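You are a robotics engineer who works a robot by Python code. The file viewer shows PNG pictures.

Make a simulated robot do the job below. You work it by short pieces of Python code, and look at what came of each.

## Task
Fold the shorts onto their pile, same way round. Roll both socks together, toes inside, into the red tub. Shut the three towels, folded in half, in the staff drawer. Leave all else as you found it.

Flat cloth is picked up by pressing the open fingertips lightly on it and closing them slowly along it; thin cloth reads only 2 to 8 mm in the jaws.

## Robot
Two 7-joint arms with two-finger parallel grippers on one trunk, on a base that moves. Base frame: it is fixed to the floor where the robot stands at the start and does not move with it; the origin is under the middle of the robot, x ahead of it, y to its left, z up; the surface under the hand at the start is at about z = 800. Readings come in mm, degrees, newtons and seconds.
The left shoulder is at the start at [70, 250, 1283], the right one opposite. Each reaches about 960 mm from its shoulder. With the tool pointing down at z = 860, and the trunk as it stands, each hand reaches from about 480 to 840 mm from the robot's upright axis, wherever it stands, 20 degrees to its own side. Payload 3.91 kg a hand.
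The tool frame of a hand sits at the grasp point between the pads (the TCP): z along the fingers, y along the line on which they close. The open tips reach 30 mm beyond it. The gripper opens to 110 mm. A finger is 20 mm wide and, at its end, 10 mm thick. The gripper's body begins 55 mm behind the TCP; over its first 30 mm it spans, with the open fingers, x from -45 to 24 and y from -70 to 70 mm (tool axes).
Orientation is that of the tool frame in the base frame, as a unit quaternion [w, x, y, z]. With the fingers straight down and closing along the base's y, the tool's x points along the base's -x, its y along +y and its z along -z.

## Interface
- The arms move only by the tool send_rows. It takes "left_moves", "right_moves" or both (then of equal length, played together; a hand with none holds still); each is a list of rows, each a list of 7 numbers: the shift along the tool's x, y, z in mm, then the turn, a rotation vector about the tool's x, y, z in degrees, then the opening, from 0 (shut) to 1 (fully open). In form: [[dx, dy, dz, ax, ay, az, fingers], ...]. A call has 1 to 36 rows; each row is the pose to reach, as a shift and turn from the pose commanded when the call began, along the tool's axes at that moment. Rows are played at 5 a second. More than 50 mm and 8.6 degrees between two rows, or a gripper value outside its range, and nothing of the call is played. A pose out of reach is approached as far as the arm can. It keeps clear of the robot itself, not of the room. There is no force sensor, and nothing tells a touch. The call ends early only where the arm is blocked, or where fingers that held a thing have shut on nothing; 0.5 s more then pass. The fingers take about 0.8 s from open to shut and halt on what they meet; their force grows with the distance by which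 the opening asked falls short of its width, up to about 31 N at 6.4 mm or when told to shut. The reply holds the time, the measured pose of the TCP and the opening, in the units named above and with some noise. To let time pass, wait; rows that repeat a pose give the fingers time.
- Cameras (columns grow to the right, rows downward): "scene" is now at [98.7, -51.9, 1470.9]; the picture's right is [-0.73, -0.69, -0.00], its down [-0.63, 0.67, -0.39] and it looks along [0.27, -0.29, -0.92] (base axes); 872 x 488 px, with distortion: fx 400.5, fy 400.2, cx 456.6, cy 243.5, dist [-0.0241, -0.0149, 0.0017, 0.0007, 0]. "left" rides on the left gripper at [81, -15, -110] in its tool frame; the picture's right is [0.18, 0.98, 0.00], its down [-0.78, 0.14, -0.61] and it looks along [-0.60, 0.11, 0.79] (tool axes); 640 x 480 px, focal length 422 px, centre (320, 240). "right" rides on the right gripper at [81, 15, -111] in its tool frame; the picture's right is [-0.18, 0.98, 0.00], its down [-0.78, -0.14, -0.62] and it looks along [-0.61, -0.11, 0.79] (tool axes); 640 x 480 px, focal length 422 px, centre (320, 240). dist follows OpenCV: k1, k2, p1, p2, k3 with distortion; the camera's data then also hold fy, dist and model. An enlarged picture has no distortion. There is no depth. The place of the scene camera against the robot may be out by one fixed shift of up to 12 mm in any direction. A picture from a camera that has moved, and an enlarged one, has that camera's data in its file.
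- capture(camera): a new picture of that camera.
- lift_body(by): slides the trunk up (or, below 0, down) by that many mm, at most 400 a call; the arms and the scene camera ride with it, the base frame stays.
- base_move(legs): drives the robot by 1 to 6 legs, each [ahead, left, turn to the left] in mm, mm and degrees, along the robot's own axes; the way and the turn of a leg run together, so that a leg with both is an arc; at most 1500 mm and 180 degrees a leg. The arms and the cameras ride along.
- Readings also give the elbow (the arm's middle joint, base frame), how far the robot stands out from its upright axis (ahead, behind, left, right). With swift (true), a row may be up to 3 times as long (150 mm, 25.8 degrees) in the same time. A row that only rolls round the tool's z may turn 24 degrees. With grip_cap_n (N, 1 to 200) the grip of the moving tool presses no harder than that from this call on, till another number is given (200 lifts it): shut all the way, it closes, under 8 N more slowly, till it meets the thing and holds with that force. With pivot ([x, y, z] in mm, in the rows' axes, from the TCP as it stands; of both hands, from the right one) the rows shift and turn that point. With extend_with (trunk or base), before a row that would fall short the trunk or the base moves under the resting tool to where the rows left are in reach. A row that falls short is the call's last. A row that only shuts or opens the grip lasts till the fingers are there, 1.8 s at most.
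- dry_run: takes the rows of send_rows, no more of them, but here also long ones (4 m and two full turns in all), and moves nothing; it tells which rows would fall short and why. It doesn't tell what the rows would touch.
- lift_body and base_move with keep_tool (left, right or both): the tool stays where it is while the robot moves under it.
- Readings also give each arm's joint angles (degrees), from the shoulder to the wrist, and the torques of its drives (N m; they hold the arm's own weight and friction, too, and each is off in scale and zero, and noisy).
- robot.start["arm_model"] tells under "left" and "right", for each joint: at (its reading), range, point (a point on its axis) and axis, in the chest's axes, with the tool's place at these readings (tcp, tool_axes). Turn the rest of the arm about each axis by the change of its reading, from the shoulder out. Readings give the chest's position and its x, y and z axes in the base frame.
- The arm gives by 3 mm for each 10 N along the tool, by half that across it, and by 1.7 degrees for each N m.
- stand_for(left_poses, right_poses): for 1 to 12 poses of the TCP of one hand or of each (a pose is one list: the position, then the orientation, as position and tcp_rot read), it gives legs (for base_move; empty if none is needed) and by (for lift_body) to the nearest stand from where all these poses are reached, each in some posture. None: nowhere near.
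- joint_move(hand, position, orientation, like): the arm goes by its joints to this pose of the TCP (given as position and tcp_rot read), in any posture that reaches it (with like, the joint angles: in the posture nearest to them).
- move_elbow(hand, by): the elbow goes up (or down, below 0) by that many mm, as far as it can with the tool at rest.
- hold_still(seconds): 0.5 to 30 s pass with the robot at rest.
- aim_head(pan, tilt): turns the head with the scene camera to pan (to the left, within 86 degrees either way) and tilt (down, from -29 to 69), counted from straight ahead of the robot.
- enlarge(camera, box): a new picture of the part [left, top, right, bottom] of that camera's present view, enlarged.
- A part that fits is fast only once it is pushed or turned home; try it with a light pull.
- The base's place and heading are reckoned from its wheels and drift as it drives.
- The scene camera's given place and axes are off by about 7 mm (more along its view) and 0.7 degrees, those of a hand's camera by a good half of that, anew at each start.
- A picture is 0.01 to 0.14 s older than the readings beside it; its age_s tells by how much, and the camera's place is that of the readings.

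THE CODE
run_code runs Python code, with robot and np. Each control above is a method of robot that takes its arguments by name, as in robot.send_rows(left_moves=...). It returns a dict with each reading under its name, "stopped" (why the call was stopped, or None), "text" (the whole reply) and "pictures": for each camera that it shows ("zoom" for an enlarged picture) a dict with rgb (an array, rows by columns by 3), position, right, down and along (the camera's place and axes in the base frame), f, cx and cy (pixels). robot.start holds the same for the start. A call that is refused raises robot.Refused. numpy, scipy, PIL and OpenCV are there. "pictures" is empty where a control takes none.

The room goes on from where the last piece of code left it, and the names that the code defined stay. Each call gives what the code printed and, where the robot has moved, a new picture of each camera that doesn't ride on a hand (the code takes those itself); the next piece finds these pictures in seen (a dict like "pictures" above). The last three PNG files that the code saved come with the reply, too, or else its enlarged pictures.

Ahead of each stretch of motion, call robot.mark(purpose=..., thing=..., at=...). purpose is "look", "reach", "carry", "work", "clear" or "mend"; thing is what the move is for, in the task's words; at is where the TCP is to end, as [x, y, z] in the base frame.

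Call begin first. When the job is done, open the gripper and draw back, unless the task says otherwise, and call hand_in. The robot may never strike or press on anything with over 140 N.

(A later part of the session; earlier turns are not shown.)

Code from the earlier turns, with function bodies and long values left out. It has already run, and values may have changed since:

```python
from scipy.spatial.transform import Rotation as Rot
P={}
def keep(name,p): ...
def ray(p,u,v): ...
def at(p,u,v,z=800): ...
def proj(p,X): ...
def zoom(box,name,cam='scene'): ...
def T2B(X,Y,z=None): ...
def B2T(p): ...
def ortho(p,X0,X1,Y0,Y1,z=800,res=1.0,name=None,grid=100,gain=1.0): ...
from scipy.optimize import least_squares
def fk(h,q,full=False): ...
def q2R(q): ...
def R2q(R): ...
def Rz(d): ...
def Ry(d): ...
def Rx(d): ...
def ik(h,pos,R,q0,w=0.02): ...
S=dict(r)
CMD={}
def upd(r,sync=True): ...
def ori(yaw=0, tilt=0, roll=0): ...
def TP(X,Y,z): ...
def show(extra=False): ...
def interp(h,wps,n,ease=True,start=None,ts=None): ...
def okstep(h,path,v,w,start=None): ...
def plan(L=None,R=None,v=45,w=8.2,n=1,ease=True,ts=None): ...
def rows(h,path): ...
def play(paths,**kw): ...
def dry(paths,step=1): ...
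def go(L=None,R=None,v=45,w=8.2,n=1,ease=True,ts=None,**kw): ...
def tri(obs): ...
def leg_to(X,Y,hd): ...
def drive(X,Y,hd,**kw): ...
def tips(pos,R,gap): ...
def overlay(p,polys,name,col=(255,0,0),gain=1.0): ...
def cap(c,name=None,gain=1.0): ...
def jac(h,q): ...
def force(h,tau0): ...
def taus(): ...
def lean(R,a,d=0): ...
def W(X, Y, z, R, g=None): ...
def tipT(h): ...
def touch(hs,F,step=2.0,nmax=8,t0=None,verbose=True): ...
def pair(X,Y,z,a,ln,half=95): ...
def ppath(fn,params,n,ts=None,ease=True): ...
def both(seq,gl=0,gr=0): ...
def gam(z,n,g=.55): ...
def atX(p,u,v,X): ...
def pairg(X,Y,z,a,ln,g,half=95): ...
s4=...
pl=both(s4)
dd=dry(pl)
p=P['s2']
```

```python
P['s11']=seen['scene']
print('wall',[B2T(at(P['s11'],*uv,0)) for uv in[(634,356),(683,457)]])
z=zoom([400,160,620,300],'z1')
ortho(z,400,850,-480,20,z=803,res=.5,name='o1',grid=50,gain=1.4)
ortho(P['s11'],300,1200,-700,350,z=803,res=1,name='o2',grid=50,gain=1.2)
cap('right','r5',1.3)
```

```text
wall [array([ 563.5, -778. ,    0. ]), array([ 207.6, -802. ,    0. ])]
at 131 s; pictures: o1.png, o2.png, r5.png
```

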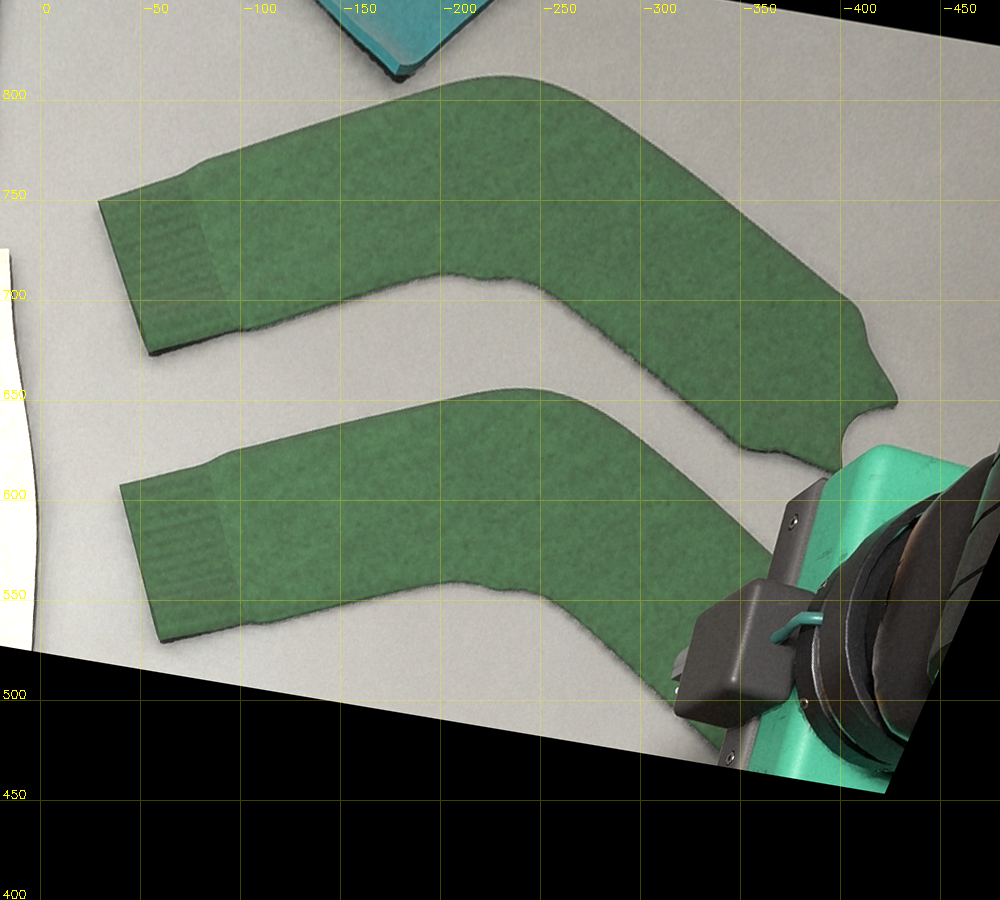

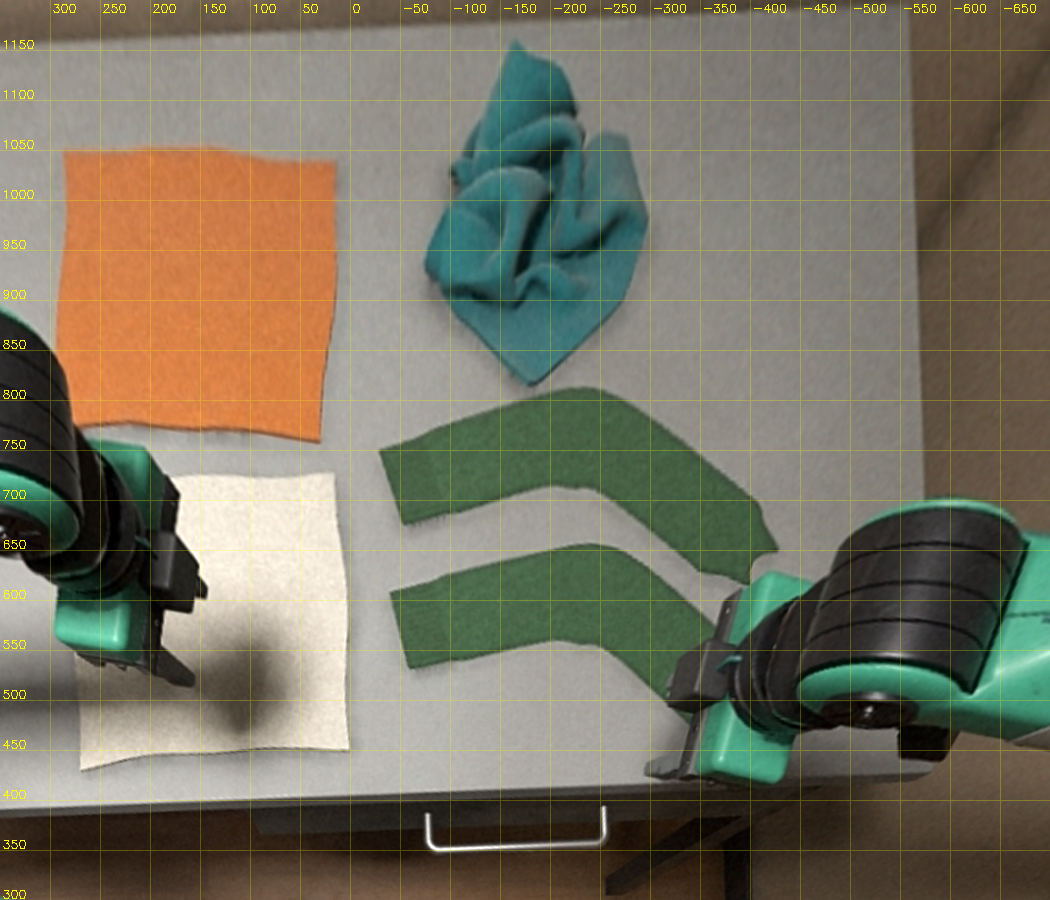

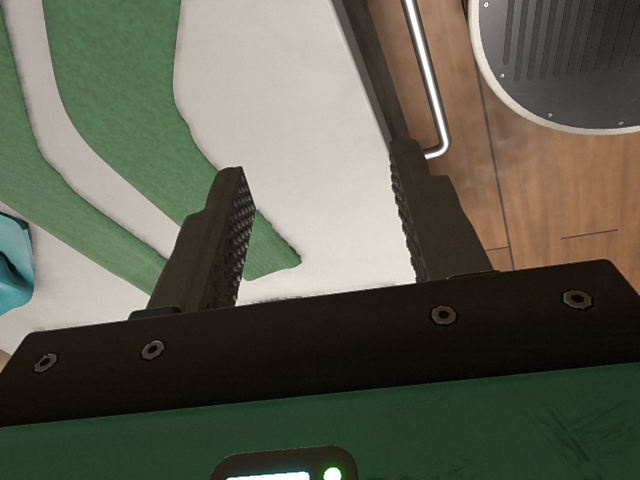

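```python
RLs,RRs=ori(-162),ori(139)
pl=plan(L=[W(700,-60,880,RLs,.45),W(720,-80,835,RLs,.45)],R=[W(630,-365,880,RRs,.45),W(655,-378,830,RRs,.45)],ts=[.78,1])
dd=dry(pl)
if 'every row' in dd['text']:
    play(pl); show()
    cap('left','l3');cap('right','r3')
    for h,k in(('left','l3'),('right','r3')):
        pos=np.array(S[h+'_position']);R=q2R(S[h+'_tcp_rot']);g=S[h+'_finger_gap']
        overlay(P[k],tips(pos-[0,0,30],R,g),k,gain=1.2)
```

```text
13 rows: every row is in reach
left T [719.4 -79.1 865.7] yaw,tilt,roll [-161.9   -0.     0.3] gap 50.4 q [69.1, 11.5, -88.1, 61.0, 72.9, -77.7, -101.6] elb [ 518.4  227.6 1140.8] tau 
right T [ 655.3 -376.3  862.3] yaw,tilt,roll [138.8  -0.2  -0.1] gap 50.0 q [75.6, 36.1, -100.8, 74.1, 83.2, -68.1, -107.7] elb [ 345.4 -534.8 1193.8] tau 
base T [32.  -6.6] hd -9.7 chest z 1281.1 out [780.0, 290.0, 380.0, 550.0] t 134.9 stopped None
at 135 s; pictures: scene, l3.png, r3.png
```

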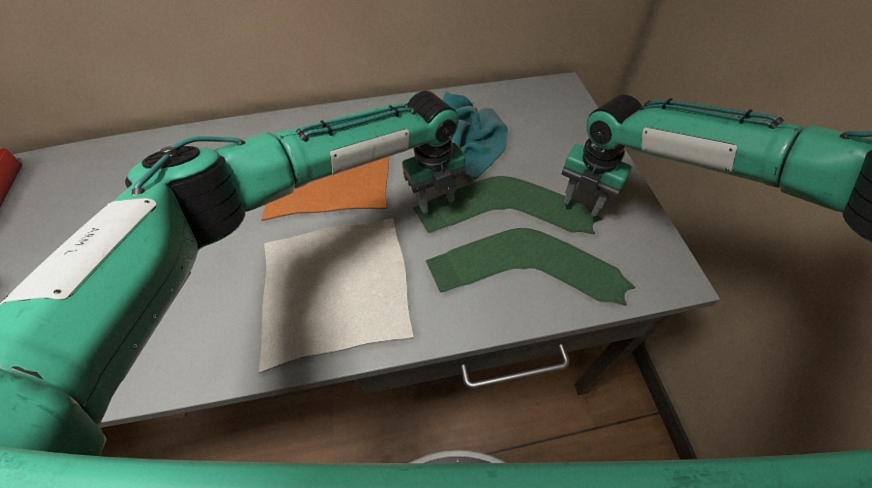

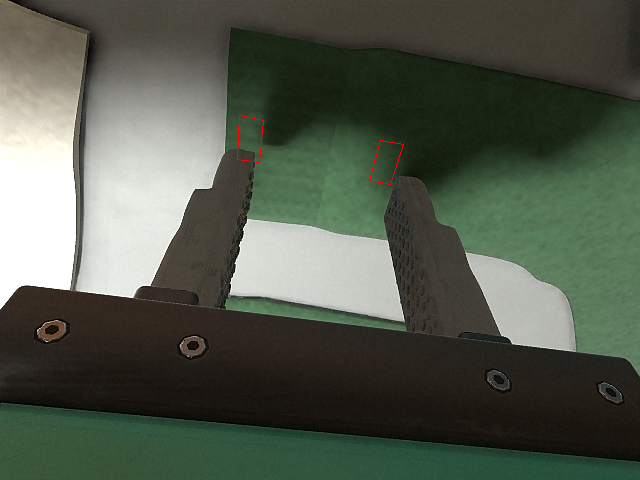

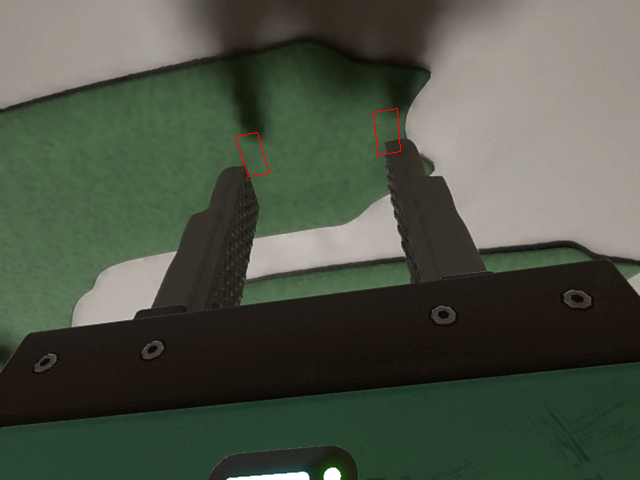

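```python
P['s12']=seen['scene']
z=zoom([410,215,650,315],'z1'); ortho(z,400,700,-480,20,z=803,res=.5,name='o1',grid=50,gain=1.4)
print('L',[B2T(at(P['l3'],*uv,806)) for uv in[(231,28),(226,140),(245,220)]])
print('R',[B2T(at(P['r3'],*uv,800)) for uv in[(430,71),(406,125),(435,167)]])
uL=np.array([-0.309,0.951]); uR=np.array([-0.656,-0.755])   # outward directions
RLp=lean(RLs,2.5,-72); RRp=lean(RRs,2.5,49)
cL=np.array([720,-80])+22*uL; cR=np.array([655,-378])+21*uR
go(L=[W(*cL,820,RLp),W(*cL,809,RLp)],R=[W(*cR,815,RRp),W(*cR,803,RRp)],v=14)
t0=touch(['left','right'],{'left':5,'right':5},step=2.0)
cap('left','l4',1.3);cap('right','r4',1.3)
```

```text
L [array([747.4, -27.9, 806. ]), array([705.4, -41.7, 806. ]), array([670.4, -64.6, 806. ])]
R [array([ 639.7, -427.9,  800. ]), array([ 630.7, -406. ,  800. ]), array([ 605.4, -400. ,  800. ])]
left 837.0 837.4 [ 0.2 -0.2 -0.2]
right 831.0 833.2 [-0.5 -0.2  1. ]
left 835.0 835.5 [0.  0.4 0.7]
right 829.0 830.6 [-0.4 -0.3  0.8]
left 833.0 834.4 [-0.3  0.8  3.6]
right 827.0 829.0 [-0.  -0.1  0.7]
left 831.0 834.3 [-1.3 -0.1  9.8]
right 825.0 829.0 [0.1 0.6 4.7]
right 823.0 828.9 [-1.8  0.3  9.8]
at 139 s; pictures: scene, o1.png, l4.png, r4.png
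```

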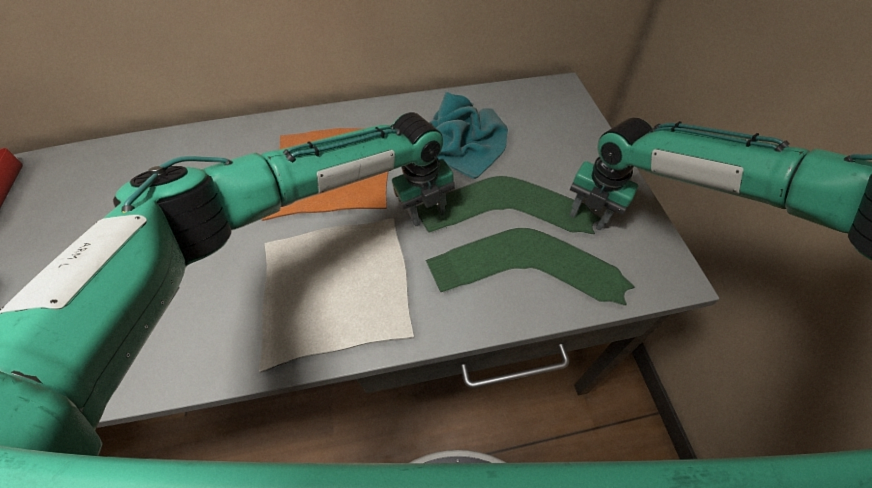

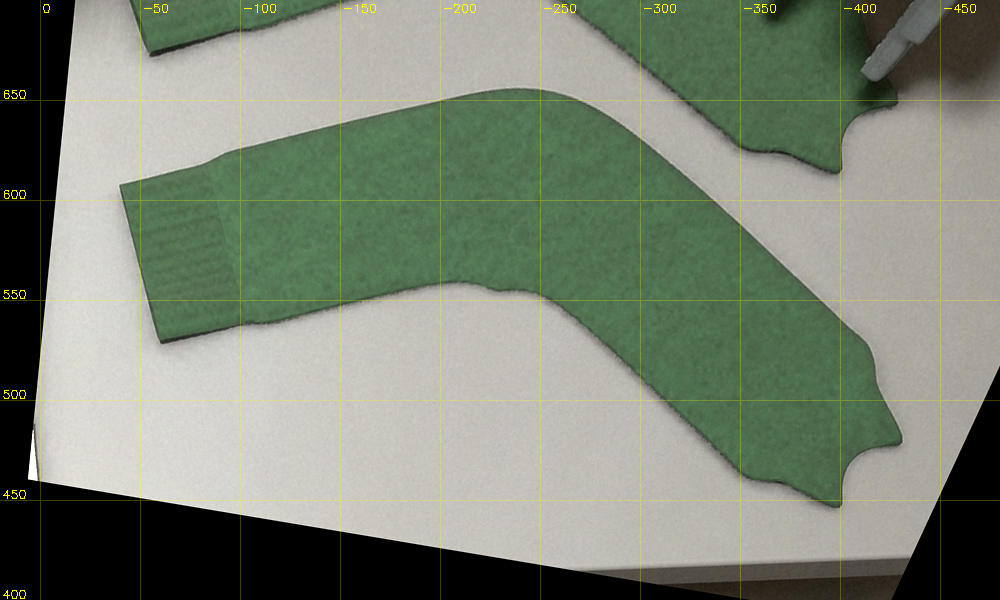

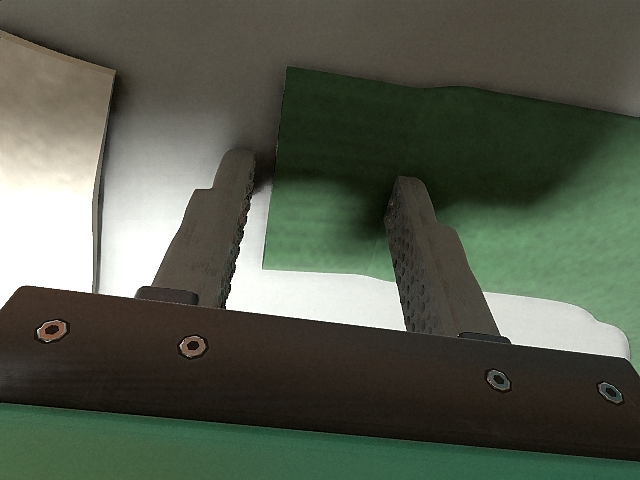

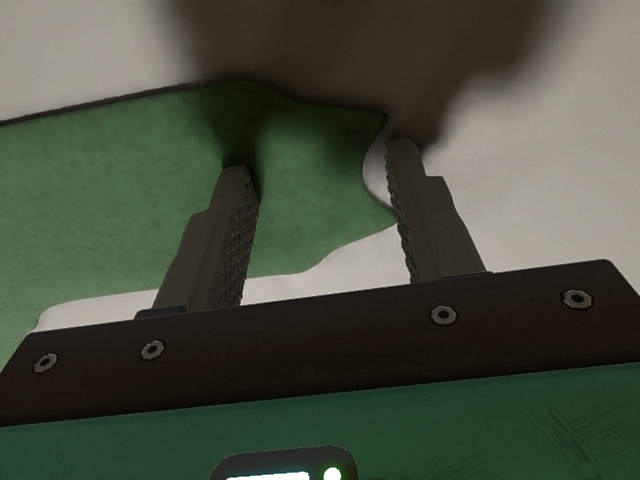

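```python
robot.mark(purpose="work", thing="socks", at=list(TP(655,-378,828)))
go(L=[(CMD['left'][0]+T2B(*(-22*uL),1),None,0)],R=[(CMD['right'][0]+T2B(*(-22*uR),1),None,0)],n=9,ease=False)
show()
cap('left','l5',1.3);cap('right','r5',1.3)
```

```text
left T [718.9 -77.7 834.8] yaw,tilt,roll [-162.4   -0.1    2.6] gap 3.6 q [66.5, 11.4, -88.5, 58.9, 72.0, -72.8, -103.5] elb [ 512.1  227.2 1124.9] tau 
right T [ 655.2 -376.6  829. ] yaw,tilt,roll [139.1  -0.3  -2.4] gap 4.3 q [72.3, 35.3, -100.8, 71.2, 82.7, -63.1, -109.7] elb [ 343.4 -529.3 1175.8] tau 
base T [32.  -6.6] hd -9.7 chest z 1282.1 out [770.0, 290.0, 380.0, 550.0] t 141.1 stopped None
at 141 s; pictures: scene, l5.png, r5.png
```

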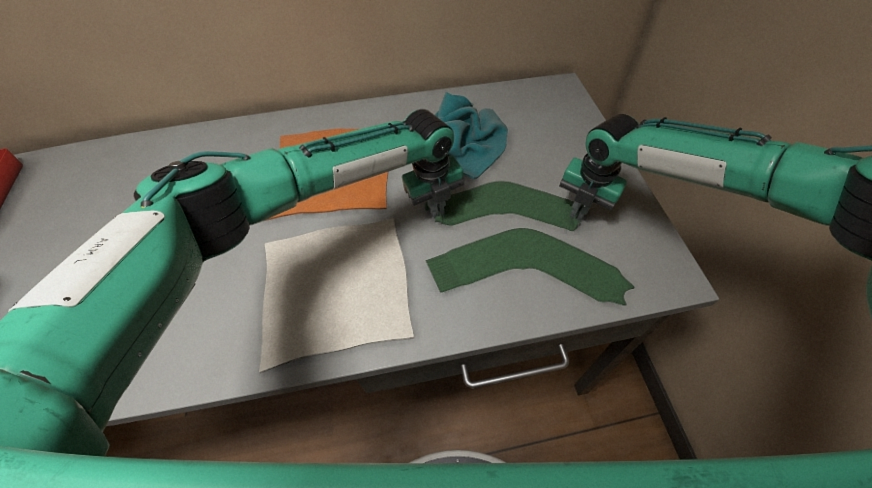

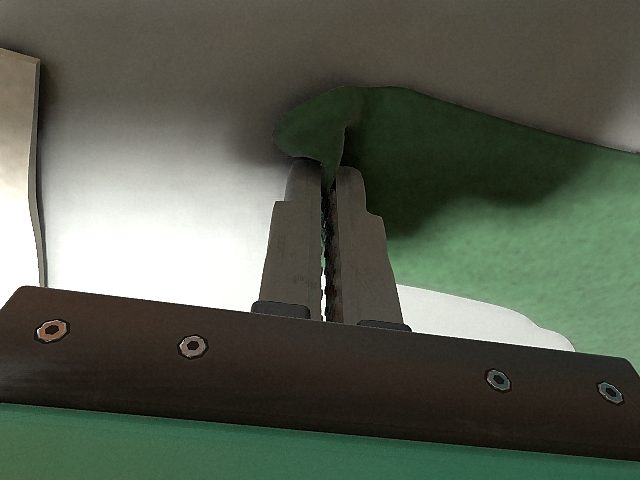

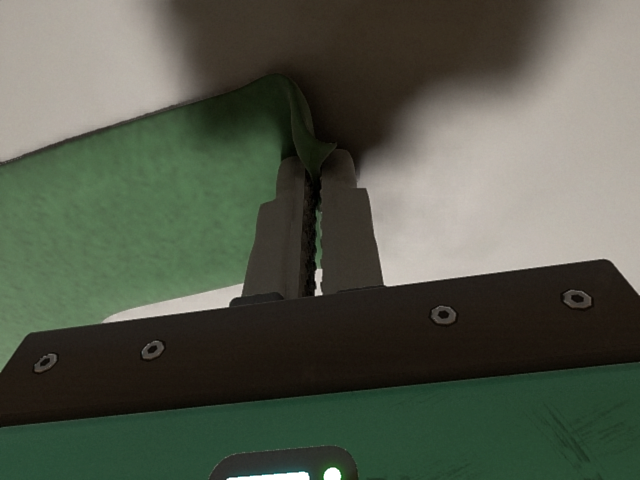

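```python
robot.mark(purpose="carry", thing="socks", at=list(TP(487,-379,840)))
RLq,RRq=ori(-166),ori(135)
pl=plan(L=[W(712,-80,860,RLs),W(660,-84,885,ori(-163)),W(600,-87,845,RLq),W(577,-88,815,RLq)],
        R=[W(648,-378,855,RRs),W(585,-378,882,ori(138)),W(512,-379,840,RRq),W(487,-380,809,RRq)],v=28,ts=[.22,.5,.82,1])
dd=dry(pl)
if 'every row' in dd['text']:
    play(pl); show(); cap('left','l5',1.3);cap('right','r5',1.3); gam(zoom([410,200,660,330],'z1'),'z1',.7)
```

```text
14 rows: every row is in reach
left T [576.1 -87.1 845.8] yaw,tilt,roll [-165.9    0.1    0. ] gap 3.6 q [64.6, 17.4, -92.6, 87.4, 65.8, -79.0, -83.8] elb [ 504.8  270.5 1116. ] tau 
right T [ 487.  -378.8  840.5] yaw,tilt,roll [135.1   0.2   0.1] gap 4.0 q [72.3, 53.4, -106.0, 104.7, 70.4, -64.2, -87.1] elb [ 248.3 -609.7 1200. ] tau 
base T [32.  -6.6] hd -9.7 chest z 1282.2 out [640.0, 290.0, 420.0, 640.0] t 144.5 stopped None
at 145 s; pictures: scene, l5.png, r5.png, z1.png
```

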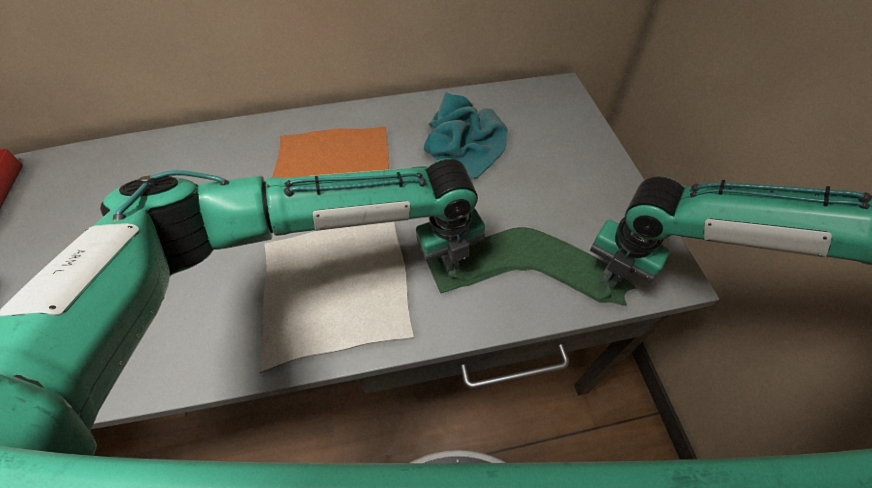

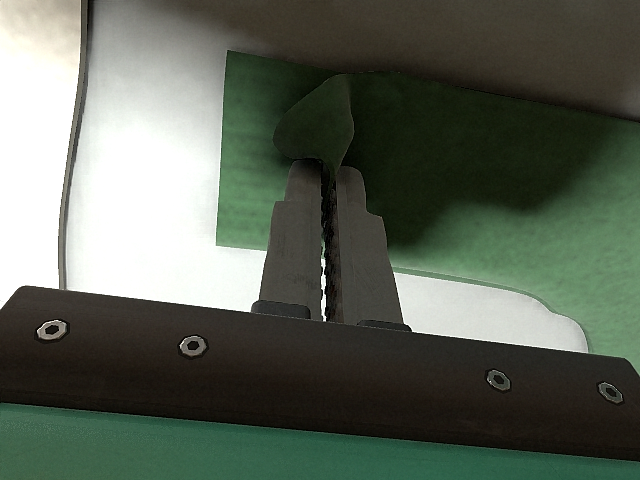

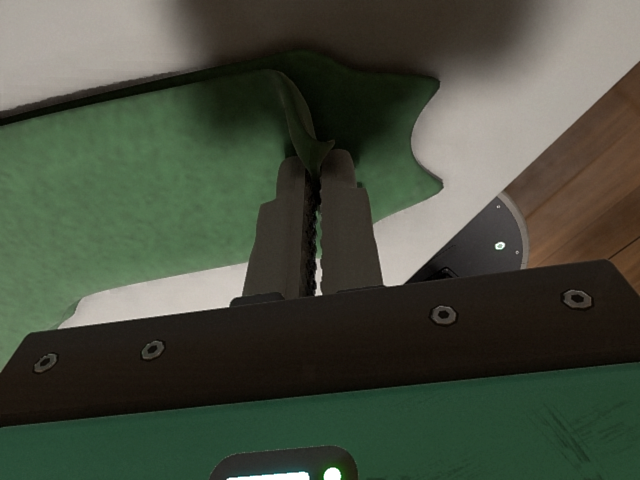

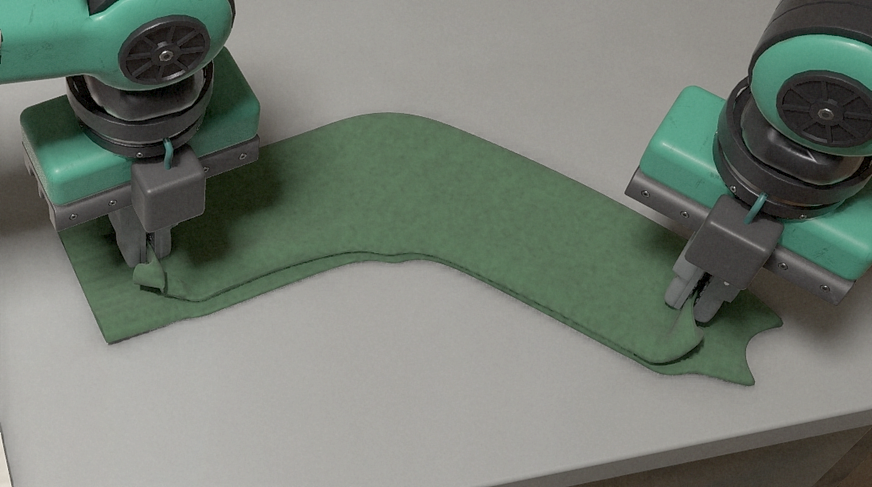

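```python
robot.mark(purpose="reach", thing="socks", at=list(TP(472,-396,830)))
uR=np.array([-0.707,-0.707]); RRp=lean(RRq,4,45)
cR=np.array([487,-380])+23*uR
pl=plan(L=[W(575,-78,816,RLq,.3),W(572,-68,835,RLq,.42),W(565,-30,900,RLq,.45)],R=[W(*(cR-8*uR),811,RRq,.33),W(*cR,815,RRp,.48),W(*cR,815,RRp,.48)],ts=[.45,.65,1],n=8,ease=False)
play(pl); show(); cap('right','r3')
h='right';pos=np.array(S[h+'_position']);R=q2R(S[h+'_tcp_rot']);g=S[h+'_finger_gap']
overlay(P['r3'],tips(pos-[0,0,16],R,g),'r3',gain=1.5); gam(zoom([410,200,660,330],'z1'),'z1',.7)
```

```text
left T [564.9 -28.8 930.8] yaw,tilt,roll [-165.9    0.1   -0.1] gap 50.4 q [70.4, 27.6, -89.8, 102.3, 71.0, -85.1, -81.1] elb [ 508.7  337.7 1160.9] tau 
right T [ 469.1 -396.7  846.4] yaw,tilt,roll [135.    0.1  -3.9] gap 54.0 q [71.5, 59.1, -105.5, 108.3, 69.0, -60.0, -88.9] elb [ 213.5 -627.9 1207.1] tau 
base T [32.  -6.6] hd -9.7 chest z 1282.3 out [620.0, 290.0, 480.0, 660.0] t 146.7 stopped None
at 147 s; pictures: scene, r3.png, z1.png
```

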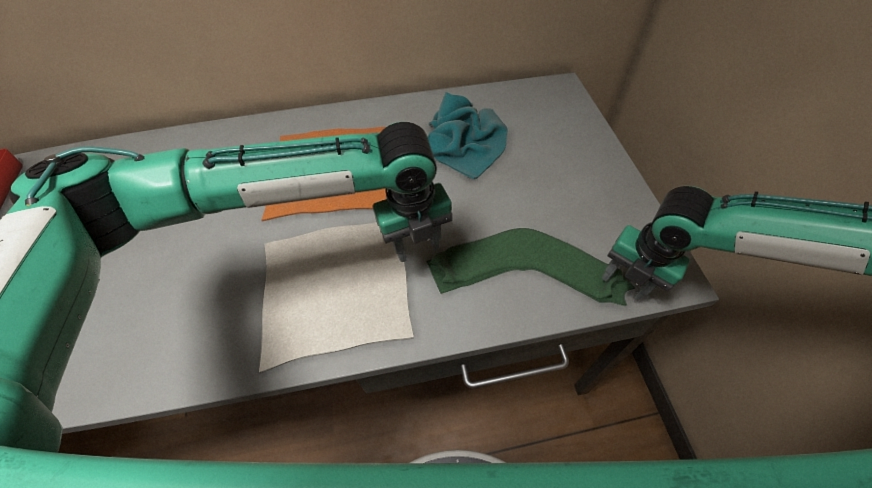

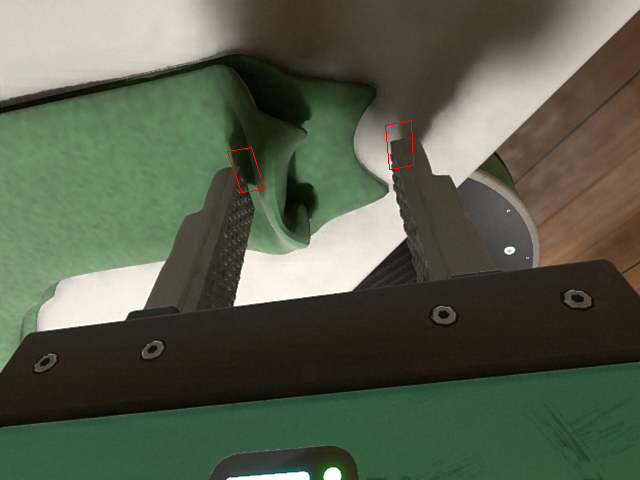

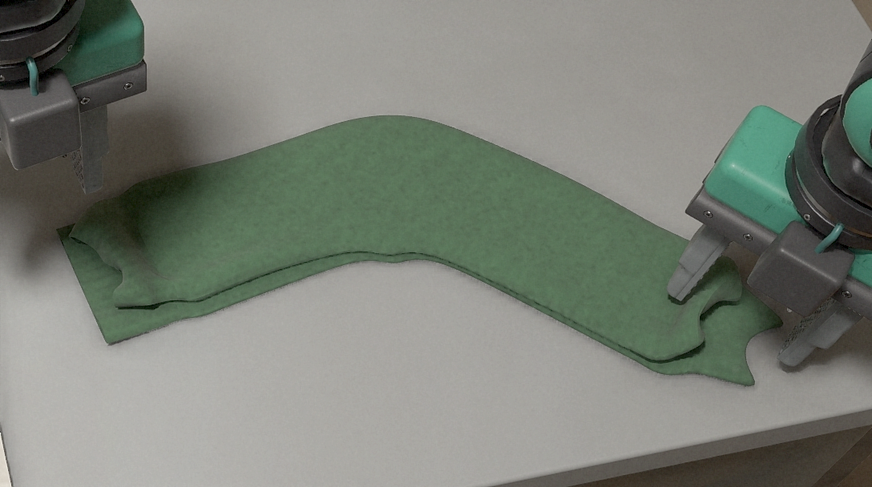

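```python
go(R=[W(*(cR-3*uR),801,RRp)],v=8)
t0=touch(['right'],{'right':6},step=2.0)
cap('right','r4',1.5)
go(R=[(CMD['right'][0]+T2B(*(-22*uR),0.5),None,0)],n=10,ease=False)
show(); cap('right','r5',1.5); gam(zoom([560,230,680,330],'z1'),'z1',.7)
```

```text
right 828.9 830.3 [ 0.1 -0.4  0.3]
right 826.9 830.0 [-0.2  0.9  2.8]
right 824.9 829.9 [-0.6 -1.3  7.8]
left T [564.3 -28.4 930.5] yaw,tilt,roll [-165.9    0.1   -0.1] gap 50.4 q [70.4, 27.5, -89.8, 102.2, 71.0, -85.1, -81.1] elb [ 509.1  337.  1161. ] tau 
right T [ 487.3 -378.5  830.4] yaw,tilt,roll [135.    0.   -4.3] gap 4.7 q [69.8, 54.9, -104.8, 104.7, 68.5, -59.2, -87.9] elb [ 236.1 -614.1 1193. ] tau 
base T [32.  -6.6] hd -9.7 chest z 1282.5 out [620.0, 290.0, 480.0, 650.0] t 151.4 stopped None
at 151 s; pictures: scene, r4.png, r5.png, z1.png
```

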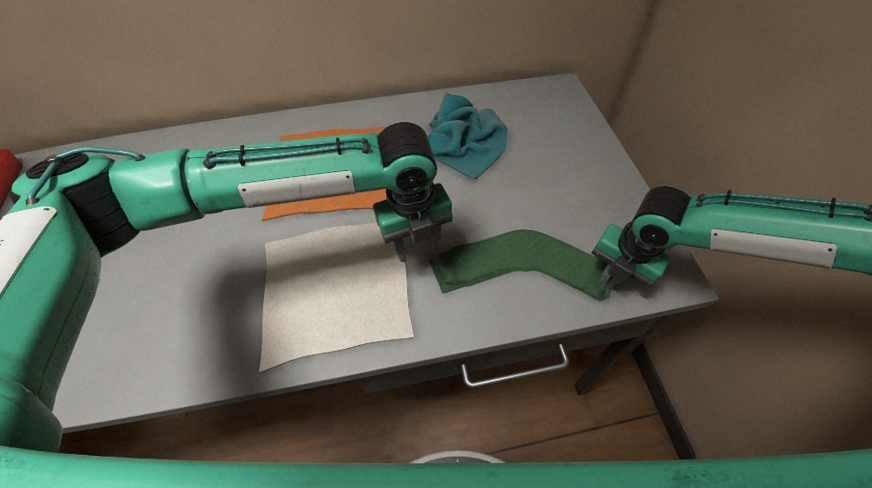

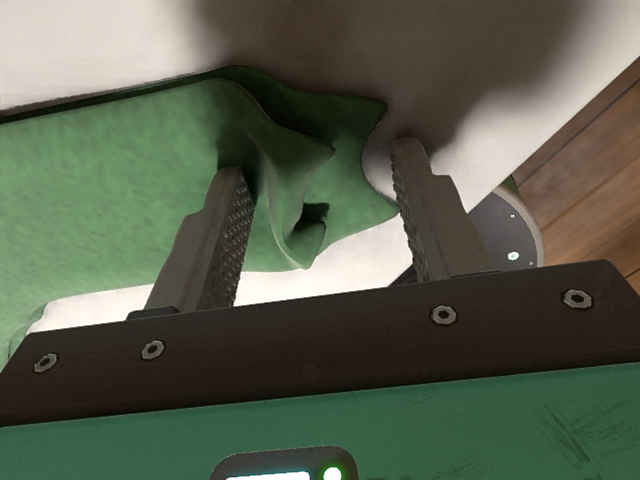

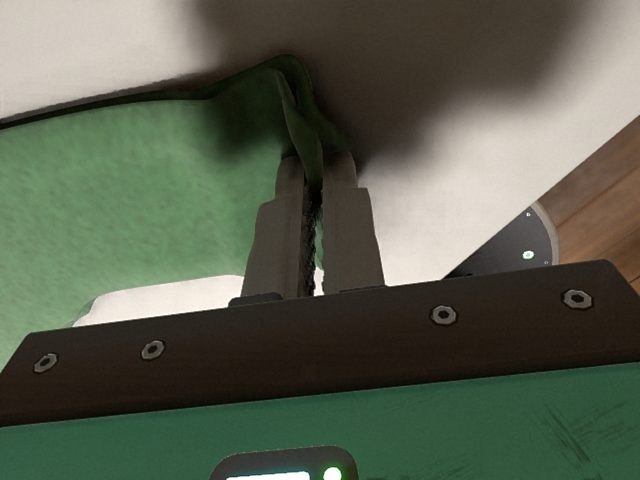

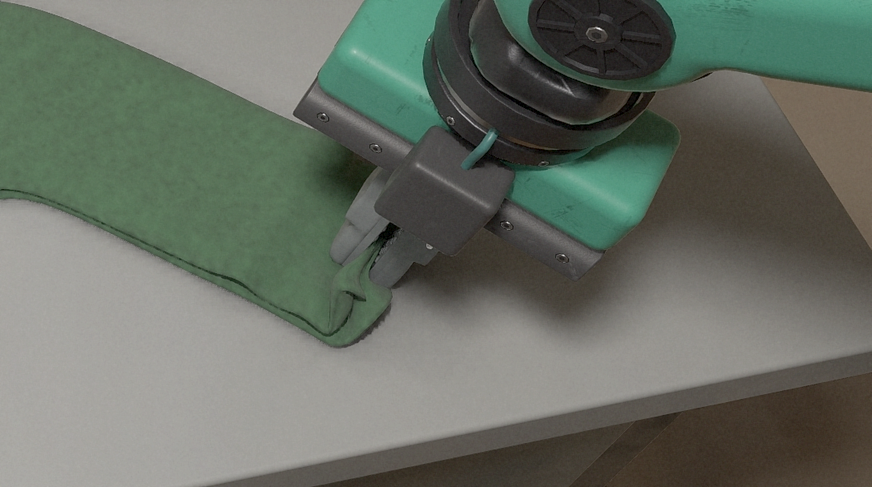

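```python
def chest(): return np.array(S['chest position'],float),np.array(S['chest axes'],float).T
def fkB(h,q):
    c,A=chest(); p,R,pts=fk(h,q,True); return c+A@p,A@R,[c+A@x for x in pts]
for h in('left','right'):
    p,R,_=fkB(h,S[h+'_joint angles']); print(h,p-S[h+'_position'],Rot.from_matrix(R@q2R(S[h+'_tcp_rot']).T).as_rotvec(degrees=True))
def straight(beta,up,z,flex,q0,h='left'):
    d=T2B(np.cos(np.radians(beta))*np.cos(np.radians(up)),np.sin(np.radians(beta))*np.cos(np.radians(up)),np.sin(np.radians(up)))
    def f(x):
        p,R,_=fkB(h,[x[0],x[1],x[2],flex,0,0,0]); return np.r_[(R[:,2]-d)*300,p[2]-z]
    s=least_squares(f,q0); return np.r_[s.x,flex],np.linalg.norm(s.fun)
for beta,up,z,flex,q0 in[(-50,10,1210,90,[50,30,-60]),(-55,10,1210,100,[50,30,-60]),(-65,10,1210,100,[50,30,-60]),(-65,10,1210,110,[50,30,-60]),(-45,0,1210,90,[50,30,-60]),(-50,-5,1000,80,[40,10,-40]),(-40,0,980,70,[40,10,-40]),(-40,0,950,80,[40,10,-40])]:
    q,e=straight(beta,up,z,flex,q0); p,R,pts=fkB('left',np.r_[q,0,0,0])
    print((beta,up,z,flex),q,round(e,2),'tcp',B2T(p),'elb',B2T(pts[3]),'roll0',round(np.degrees(np.arctan2(R[2,1],R[2,0])),1))
q=np.r_[q,0,0,0]
for i in(4,6):
    d=q.copy();d[i]=10; print(i,Rot.from_matrix(fk('left',q)[1].T@fk('left',d)[1]).as_rotvec(degrees=True))
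```

```text
left [-1.   2.4  1.6] [-0.2 -0.1 -0. ]
right [-0.9  2.4  1.8] [-0.3 -0.   0.1]
(-50, 10, 1210, 90) [ 57.6  40.  -56.9  90. ] 0.02 tcp [ 824.4   14.1 1210. ] elb [ 454.9  426.  1121. ] roll0 114.7
(-55, 10, 1210, 100) [ 54.7  45.1 -56.8 100. ] 0.02 tcp [ 764.5   15.2 1210. ] elb [ 432.2  457.6 1120.5] roll0 113.1
(-65, 10, 1210, 100) [ 59.4  36.7 -64.  100. ] 0.02 tcp [ 717.8  -89.  1210. ] elb [ 467.4  404.3 1120.5] roll0 113.1
(-65, 10, 1210, 110) [ 54.3  46.  -60.4 110. ] 0.02 tcp [ 678.7  -30.8 1210. ] elb [ 428.2  462.4 1120.2] roll0 112.1
(-45, 0, 1210, 90) [ 73.5  53.2 -76.6  90. ] 0.02 tcp [ 848.   112.3 1210. ] elb [ 438.   494.3 1213.5] roll0 99.9
(-50, -5, 1000, 80) [ 48.6  32.8 -63.9  80. ] 0.02 tcp [ 810.5  -30.4 1000. ] elb [ 439.7  385.5 1059.9] roll0 123.5
(-40, 0, 980, 70) [ 39.3  19.6 -44.9  70. ] 0.02 tcp [851.  -42.6 980. ] elb [413.8 307.8 995.6] roll0 141.0
(-40, 0, 950, 80) [ 29.2  24.2 -40.3  80. ] 0.02 tcp [797.5  -2.9 950. ] elb [360.9 348.1 966.3] roll0 144.1
4 [ -0.   0. -10.]
6 [  0.   0. -10.]
at 151 s; pictures: none, as the robot has not moved
```

```python
robot.mark(purpose="carry", thing="socks", at=list(TP(680,-40,1260)))
pl=plan(L=[W(590,10,990,RLq,.72)],R=[W(505,-358,890,ori(133))],v=25)
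play(pl); show(); cap('right','r5',1.5); gam(zoom([480,190,720,330],'z1'),'z1',.7)
```

```text
left T [ 589.4   11.9 1020.6] yaw,tilt,roll [-165.9    0.2    0.2] gap 79.6 q [76.9, 33.7, -84.1, 106.0, 79.2, -91.3, -85.0] elb [ 507.6  375.8 1206. ] tau 
right T [ 505.1 -356.3  922.1] yaw,tilt,roll [133.2  -0.2   0. ] gap 4.7 q [79.0, 53.3, -102.2, 109.6, 75.8, -72.6, -83.3] elb [ 258.1 -610.5 1229. ] tau 
base T [32.  -6.6] hd -9.7 chest z 1281.8 out [640.0, 290.0, 520.0, 640.0] t 153.2 stopped None
at 153 s; pictures: scene, r5.png, z1.png
```

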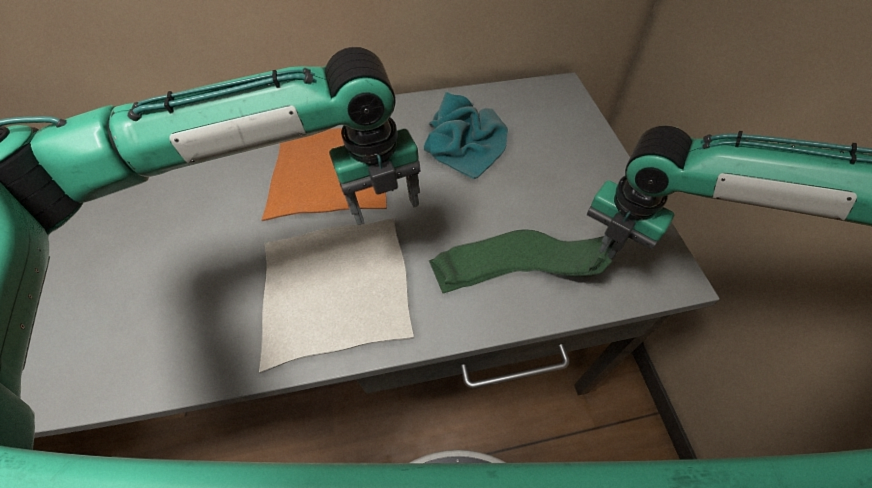

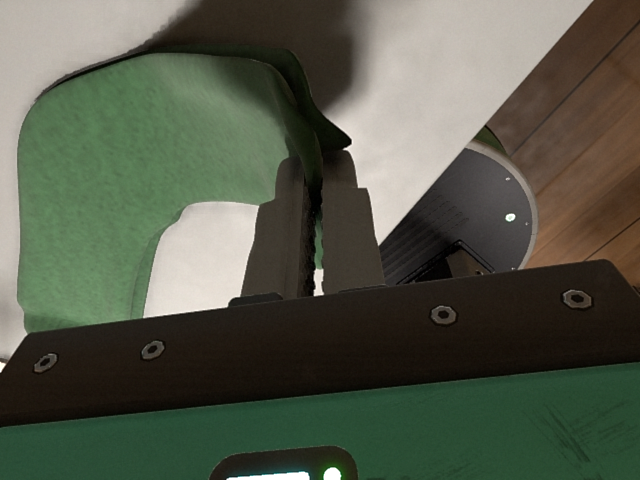

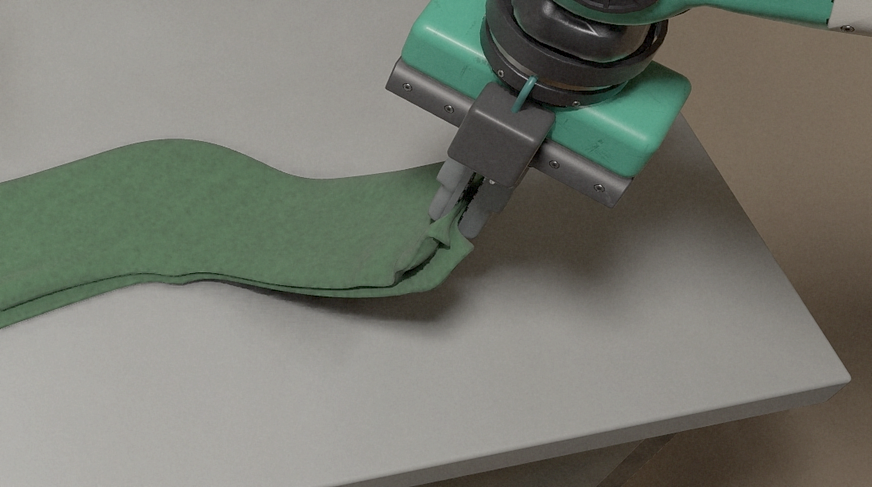

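```python
def jmove(h,q):
    p,R,_=fkB(h,q); p=p+np.array([1,-2.4,-1.6])
    r=robot.joint_move(hand=h,position=[float(x) for x in p],orientation=R2q(R),like=[float(x) for x in q]); upd(r)
    if r['stopped']: print(r['text'])
    return r
qa,e=straight(-65,8,1205,110,[50,30,-60]); p,R,_=fkB('left',np.r_[qa,0,0,0]); r0=np.degrees(np.arctan2(R[2,1],R[2,0])); s0=-180-r0
qB0=np.r_[qa,s0/2,0,s0/2]; print(qB0,B2T(p))
cB=B2T(p); ax=B2T(R[:,2]); print(ax)
RA=ori(115)
pl=plan(R=[W(570,-270,1020,ori(128)),W(620,-190,1170,ori(120)),W(*(cB[:2]+120*ax[:2]),1245,RA),W(*cB[:2],1225,RA)]); dd=dry(pl)
```

```text
[  56.8   47.7  -63.3  110.  -145.1    0.  -145.1] [ 681.9  -24.9 1205. ]
[ 0.4 -0.9  0.1]
23 rows: every row is in reach
at 153 s; pictures: scene
```

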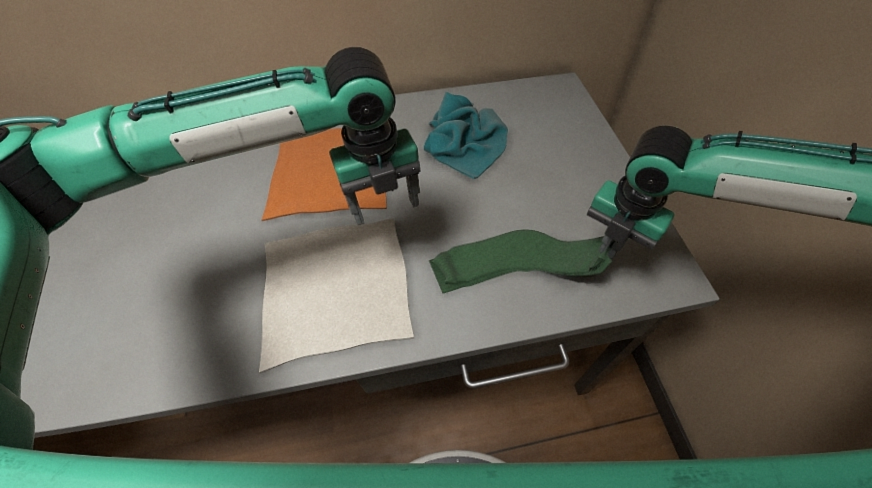

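```python
robot.mark(purpose="reach", thing="socks", at=[float(x) for x in p])
r=jmove('left',qB0); show()
for tot in(-300,-620):
    n=int(np.ceil(abs(tot)/20))
    print(robot.dry_run(left_moves=[[0,0,0,0,0,tot*(i+1)/n,.72] for i in range(n)])['text'])
```

```text
left T [ 684.2  -26.4 1203.6] yaw,tilt,roll [115.6  82.1 179.6] gap 79.6 q [-65.9, 141.1, 41.0, 110.0, 105.1, 45.0, -5.5] elb [ 476.4  417.6 1399. ] tau 
right T [ 504.9 -356.2  921.9] yaw,tilt,roll [133.2  -0.3  -0. ] gap 4.7 q [79.8, 53.2, -103.3, 109.6, 76.0, -72.0, -83.1] elb [ 258.8 -610.  1232. ] tau 
base T [32.  -6.6] hd -9.7 chest z 1281.8 out [700.0, 290.0, 580.0, 640.0] t 159.7 stopped None
left hand would fall short: row 10, 11, 12, 13, 14, 15 (row 10: joint 1, 7 at its end (1 is at the shoulder); short by 3.0 mm and 21.0 degrees; another posture of the arm reaches the last pose; with extend_with the robot looks for a place from which the rows are in reach)
Traceback (most recent call last):
  File "code62", line 5, in <module>
    print(robot.dry_run(left_moves=[[0,0,0,0,0,tot*(i+1)/n,.72] for i in range(n)])['text'])
          ~~~~~~~~~~~~~^^^^^^^^^^^^^^^^^^^^^^^^^^^^^^^^^^^^^^^^^^^^^^^^^^^^^^^^^^^^
Refused: -420.0 is not a number from -400 to 400
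at 160 s; pictures: scene
```

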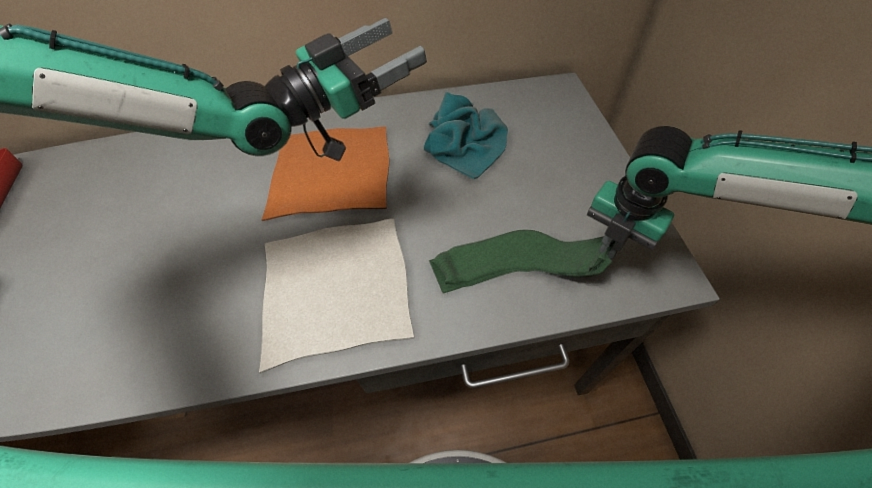

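```python
def pathdev(h,q0,q1):
    q0=np.array(q0,float);q1=np.array(q1,float)
    ps=np.array([fkB(h,q0+(q1-q0)*t)[0] for t in np.linspace(0,1,41)]); a,b=ps[0],ps[-1]
    L=np.linalg.norm(b-a); u=(b-a)/max(L,1e-9); t=np.clip((ps-a)@u,0,L)
    return round(np.linalg.norm(ps-a-np.outer(t,u),axis=1).max(),1), round(min(a[2],b[2])-ps[:,2].min(),1)
qprev=[76.9, 33.7, -84.1, 106.0, 79.2, -91.3, -85.0]; qn=S['left_joint angles']
print(pathdev('left',qprev,qB0),pathdev('left',qprev,qn),pathdev('left',qn,qB0))
print(r['text'])
```

```text
(np.float64(109.4), np.float64(0.0)) (np.float64(404.4), np.float64(55.6)) (np.float64(361.1), np.float64(118.8))
clock: 159.7
left_position: [633.2, -260.5, 1203.6]
left_tcp_rot: [0.556, 0.444, 0.484, -0.509]
left_finger_gap: 79.6
left_joint angles: [-65.9, 141.1, 41.0, 110.0, 105.1, 45.0, -5.5]
left_joint torques: [29.54, 3.57, 11.38, -2.09, 0.03, 1.05, -0.06]
left_elbow: [591.1, 227.9, 1399.0]
right_position: [351.3, -508.3, 921.9]
right_tcp_rot: [0.001, 0.834, -0.552, 0.002]
right_finger_gap: 4.7
right_joint angles: [79.8, 53.2, -103.3, 109.6, 76.0, -72.0, -83.1]
right_joint torques: [19.65, 1.99, 9.18, 1.73, -0.02, -0.05, 0.01]
right_elbow: [32.8, -661.8, 1232.0]
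trunk travel left (down, up): [-717.0, 223.0]
robot x, y, heading: [27.8, -17.2, -29.8]
stands out: [700.0, 290.0, 580.0, 640.0]
chest position: [33.4, -21.1, 1281.8]
chest axes: [[0.8703, -0.4925, -0.0039], [0.4925, 0.8703, 0.0004], [0.0032, -0.0022, 1.0]]
head pan, tilt: [-0.1, 55.0]
at 160 s; pictures: none, as the robot has not moved
```

```python
print(fkB('left',S['left_joint angles'])[0]-S['left_position'])
pB,RB,_=CMD['left']; cB=B2T(pB); ax=B2T(RB[:,2]); print(cB,ax)
def rollpath(h,deg,n,g=None,ease=True):
    p0,R0,g0=CMD[h]; u=np.arange(1,n+1)/n
    if ease: u=0.5*u+0.5*(1-np.cos(np.pi*u))/2
    return [(p0,R0@Rz(deg*t),g0 if g is None else g) for t in u]
RA=ori(115)
pl=plan(R=[W(565,-280,1020,ori(128)),W(640,-200,1170,ori(120)),W(*(cB[:2]+150*ax[:2]),1245,RA)],v=40)
n=len(pl['right']); pl['left']=rollpath('left',-173,n,ease=False); print(n)
def rows(h,path):
    p0,R0,_=CMD[h]; out=[]
    for p,R,g in path:
        out.append([float(x) for x in np.r_[R0.T@(p-p0),Rot.from_matrix(R0.T@R).as_rotvec(degrees=True),np.clip(g,0,1)]])
    return out
dd=dry(pl)
if 'every row' in dd['text']:
    robot.mark(purpose="carry", thing="socks", at=[float(x) for x in pl['right'][-1][0]])
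    play(pl); upd(robot.aim_head(pan=0,tilt=44),False); show(); cap('right','r5',1.3); cap('left','l5',1.2)
```

```text
[-0.4  3.6  1.6]
[ 684.2  -26.4 1203.6] [ 0.4 -0.9  0.1]
17
17 rows: every row is in reach
left T [ 683.7  -26.7 1203.6] yaw,tilt,roll [ -23.4  -79.1 -139. ] gap 79.6 q [-66.3, 140.9, 41.6, 110.2, 105.2, 44.9, 166.8] elb [ 477.   419.1 1396. ] tau 
right T [ 749.5 -161.2 1273.6] yaw,tilt,roll [115.1  -0.    0. ] gap 4.7 q [105.3, 6.9, -88.8, 50.7, 99.8, -101.7, -79.4] elb [ 437.2 -356.1 1388. ] tau 
base T [32.  -6.6] hd -9.7 chest z 1281.5 out [790.0, 290.0, 580.0, 350.0] t 165.4 stopped None
at 166 s; pictures: scene, r5.png, l5.png
```

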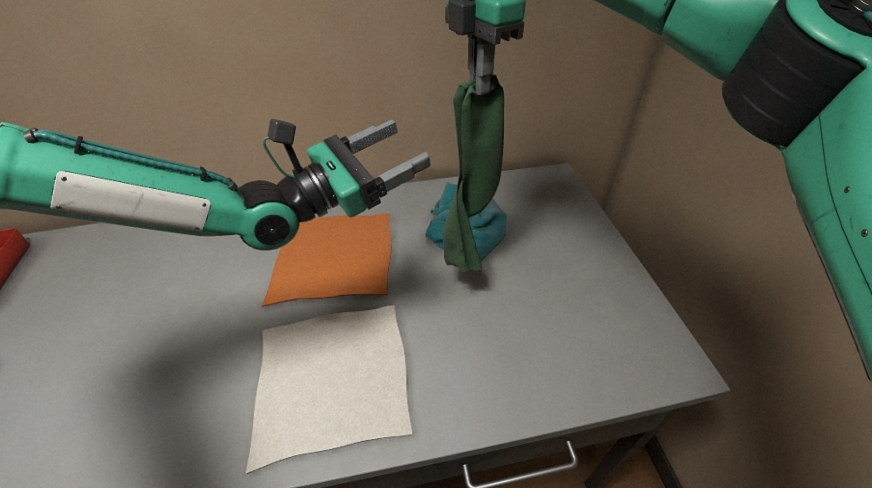

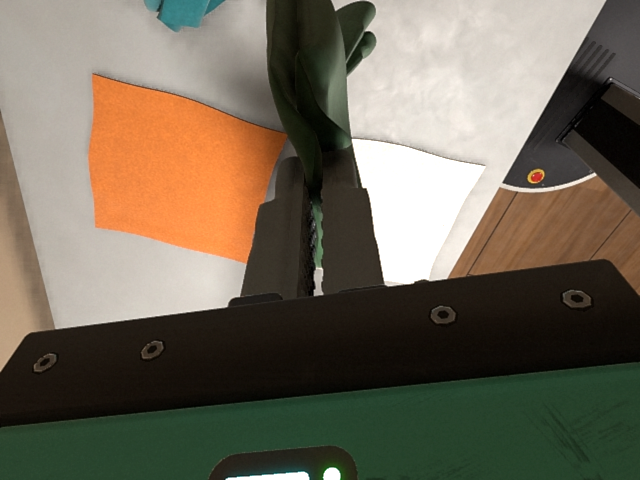

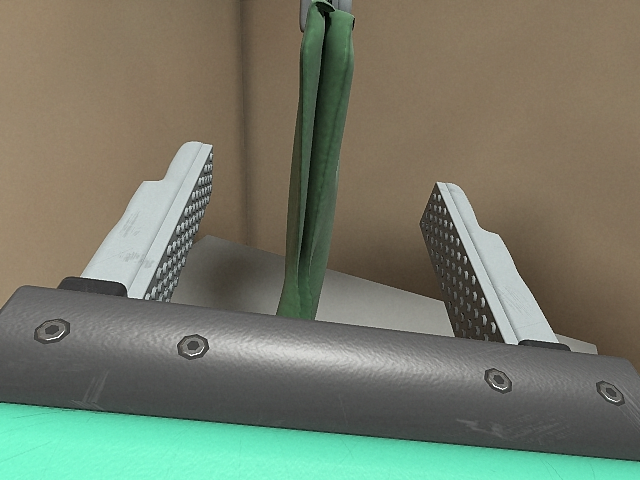

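```python
P['s13']=seen['scene']
z=zoom([330,55,600,285],'z1'); gam(z,'z1',.6)
z=zoom([430,60,530,130],'z2'); gam(z,'z2',.6)
def inB(x): return RB0.T@(np.array(x)-pB0)
pB0=np.array(S['left_position']); RB0=q2R(S['left_tcp_rot'])
tA=np.array(S['right_position'])+30*q2R(S['right_tcp_rot'])[:,2]; print('A tips in B',inB(tA), 'proj',proj(P['l5'],tA),proj(P['s13'],tA))
print('B tips proj',proj(P['s13'],[pB0+RB0@np.array([0,s*45,30]) for s in(-1,1)]))
def onplane(p,u,v,o,nrm):
    d=ray(p,u,v); return p['position']+d*((o-p['position'])@nrm)/(d@nrm)
nB=T2B(0.906,0.423,0); aH=T2B(0.423,-0.906,0)
for uv in[(482,95),(454,95),(504,92),(457,150),(503,150),(456,195),(497,195),(443,235),(478,235),(446,262),(482,270)]:
    x=onplane(P['s13'],*uv,tA,nB)-tA; print(uv,round(x@aH),round(x[2]))
```

```text
A tips in B [ 17.8  -4.7 153.8] proj [[316.2  56.3]] [[480.6  97.3]]
B tips proj [[397.4 126.8]
 [430.4 160. ]]
(482, 95) 3 3
(454, 95) -48 15
(504, 92) 45 -3
(457, 150) -42 -75
(503, 150) 54 -108
(456, 195) -44 -163
(497, 195) 50 -204
(443, 235) -73 -243
(478, 235) 9 -286
(446, 262) -68 -318
(482, 270) 25 -400
at 167 s; pictures: z1.png, z2.png
```

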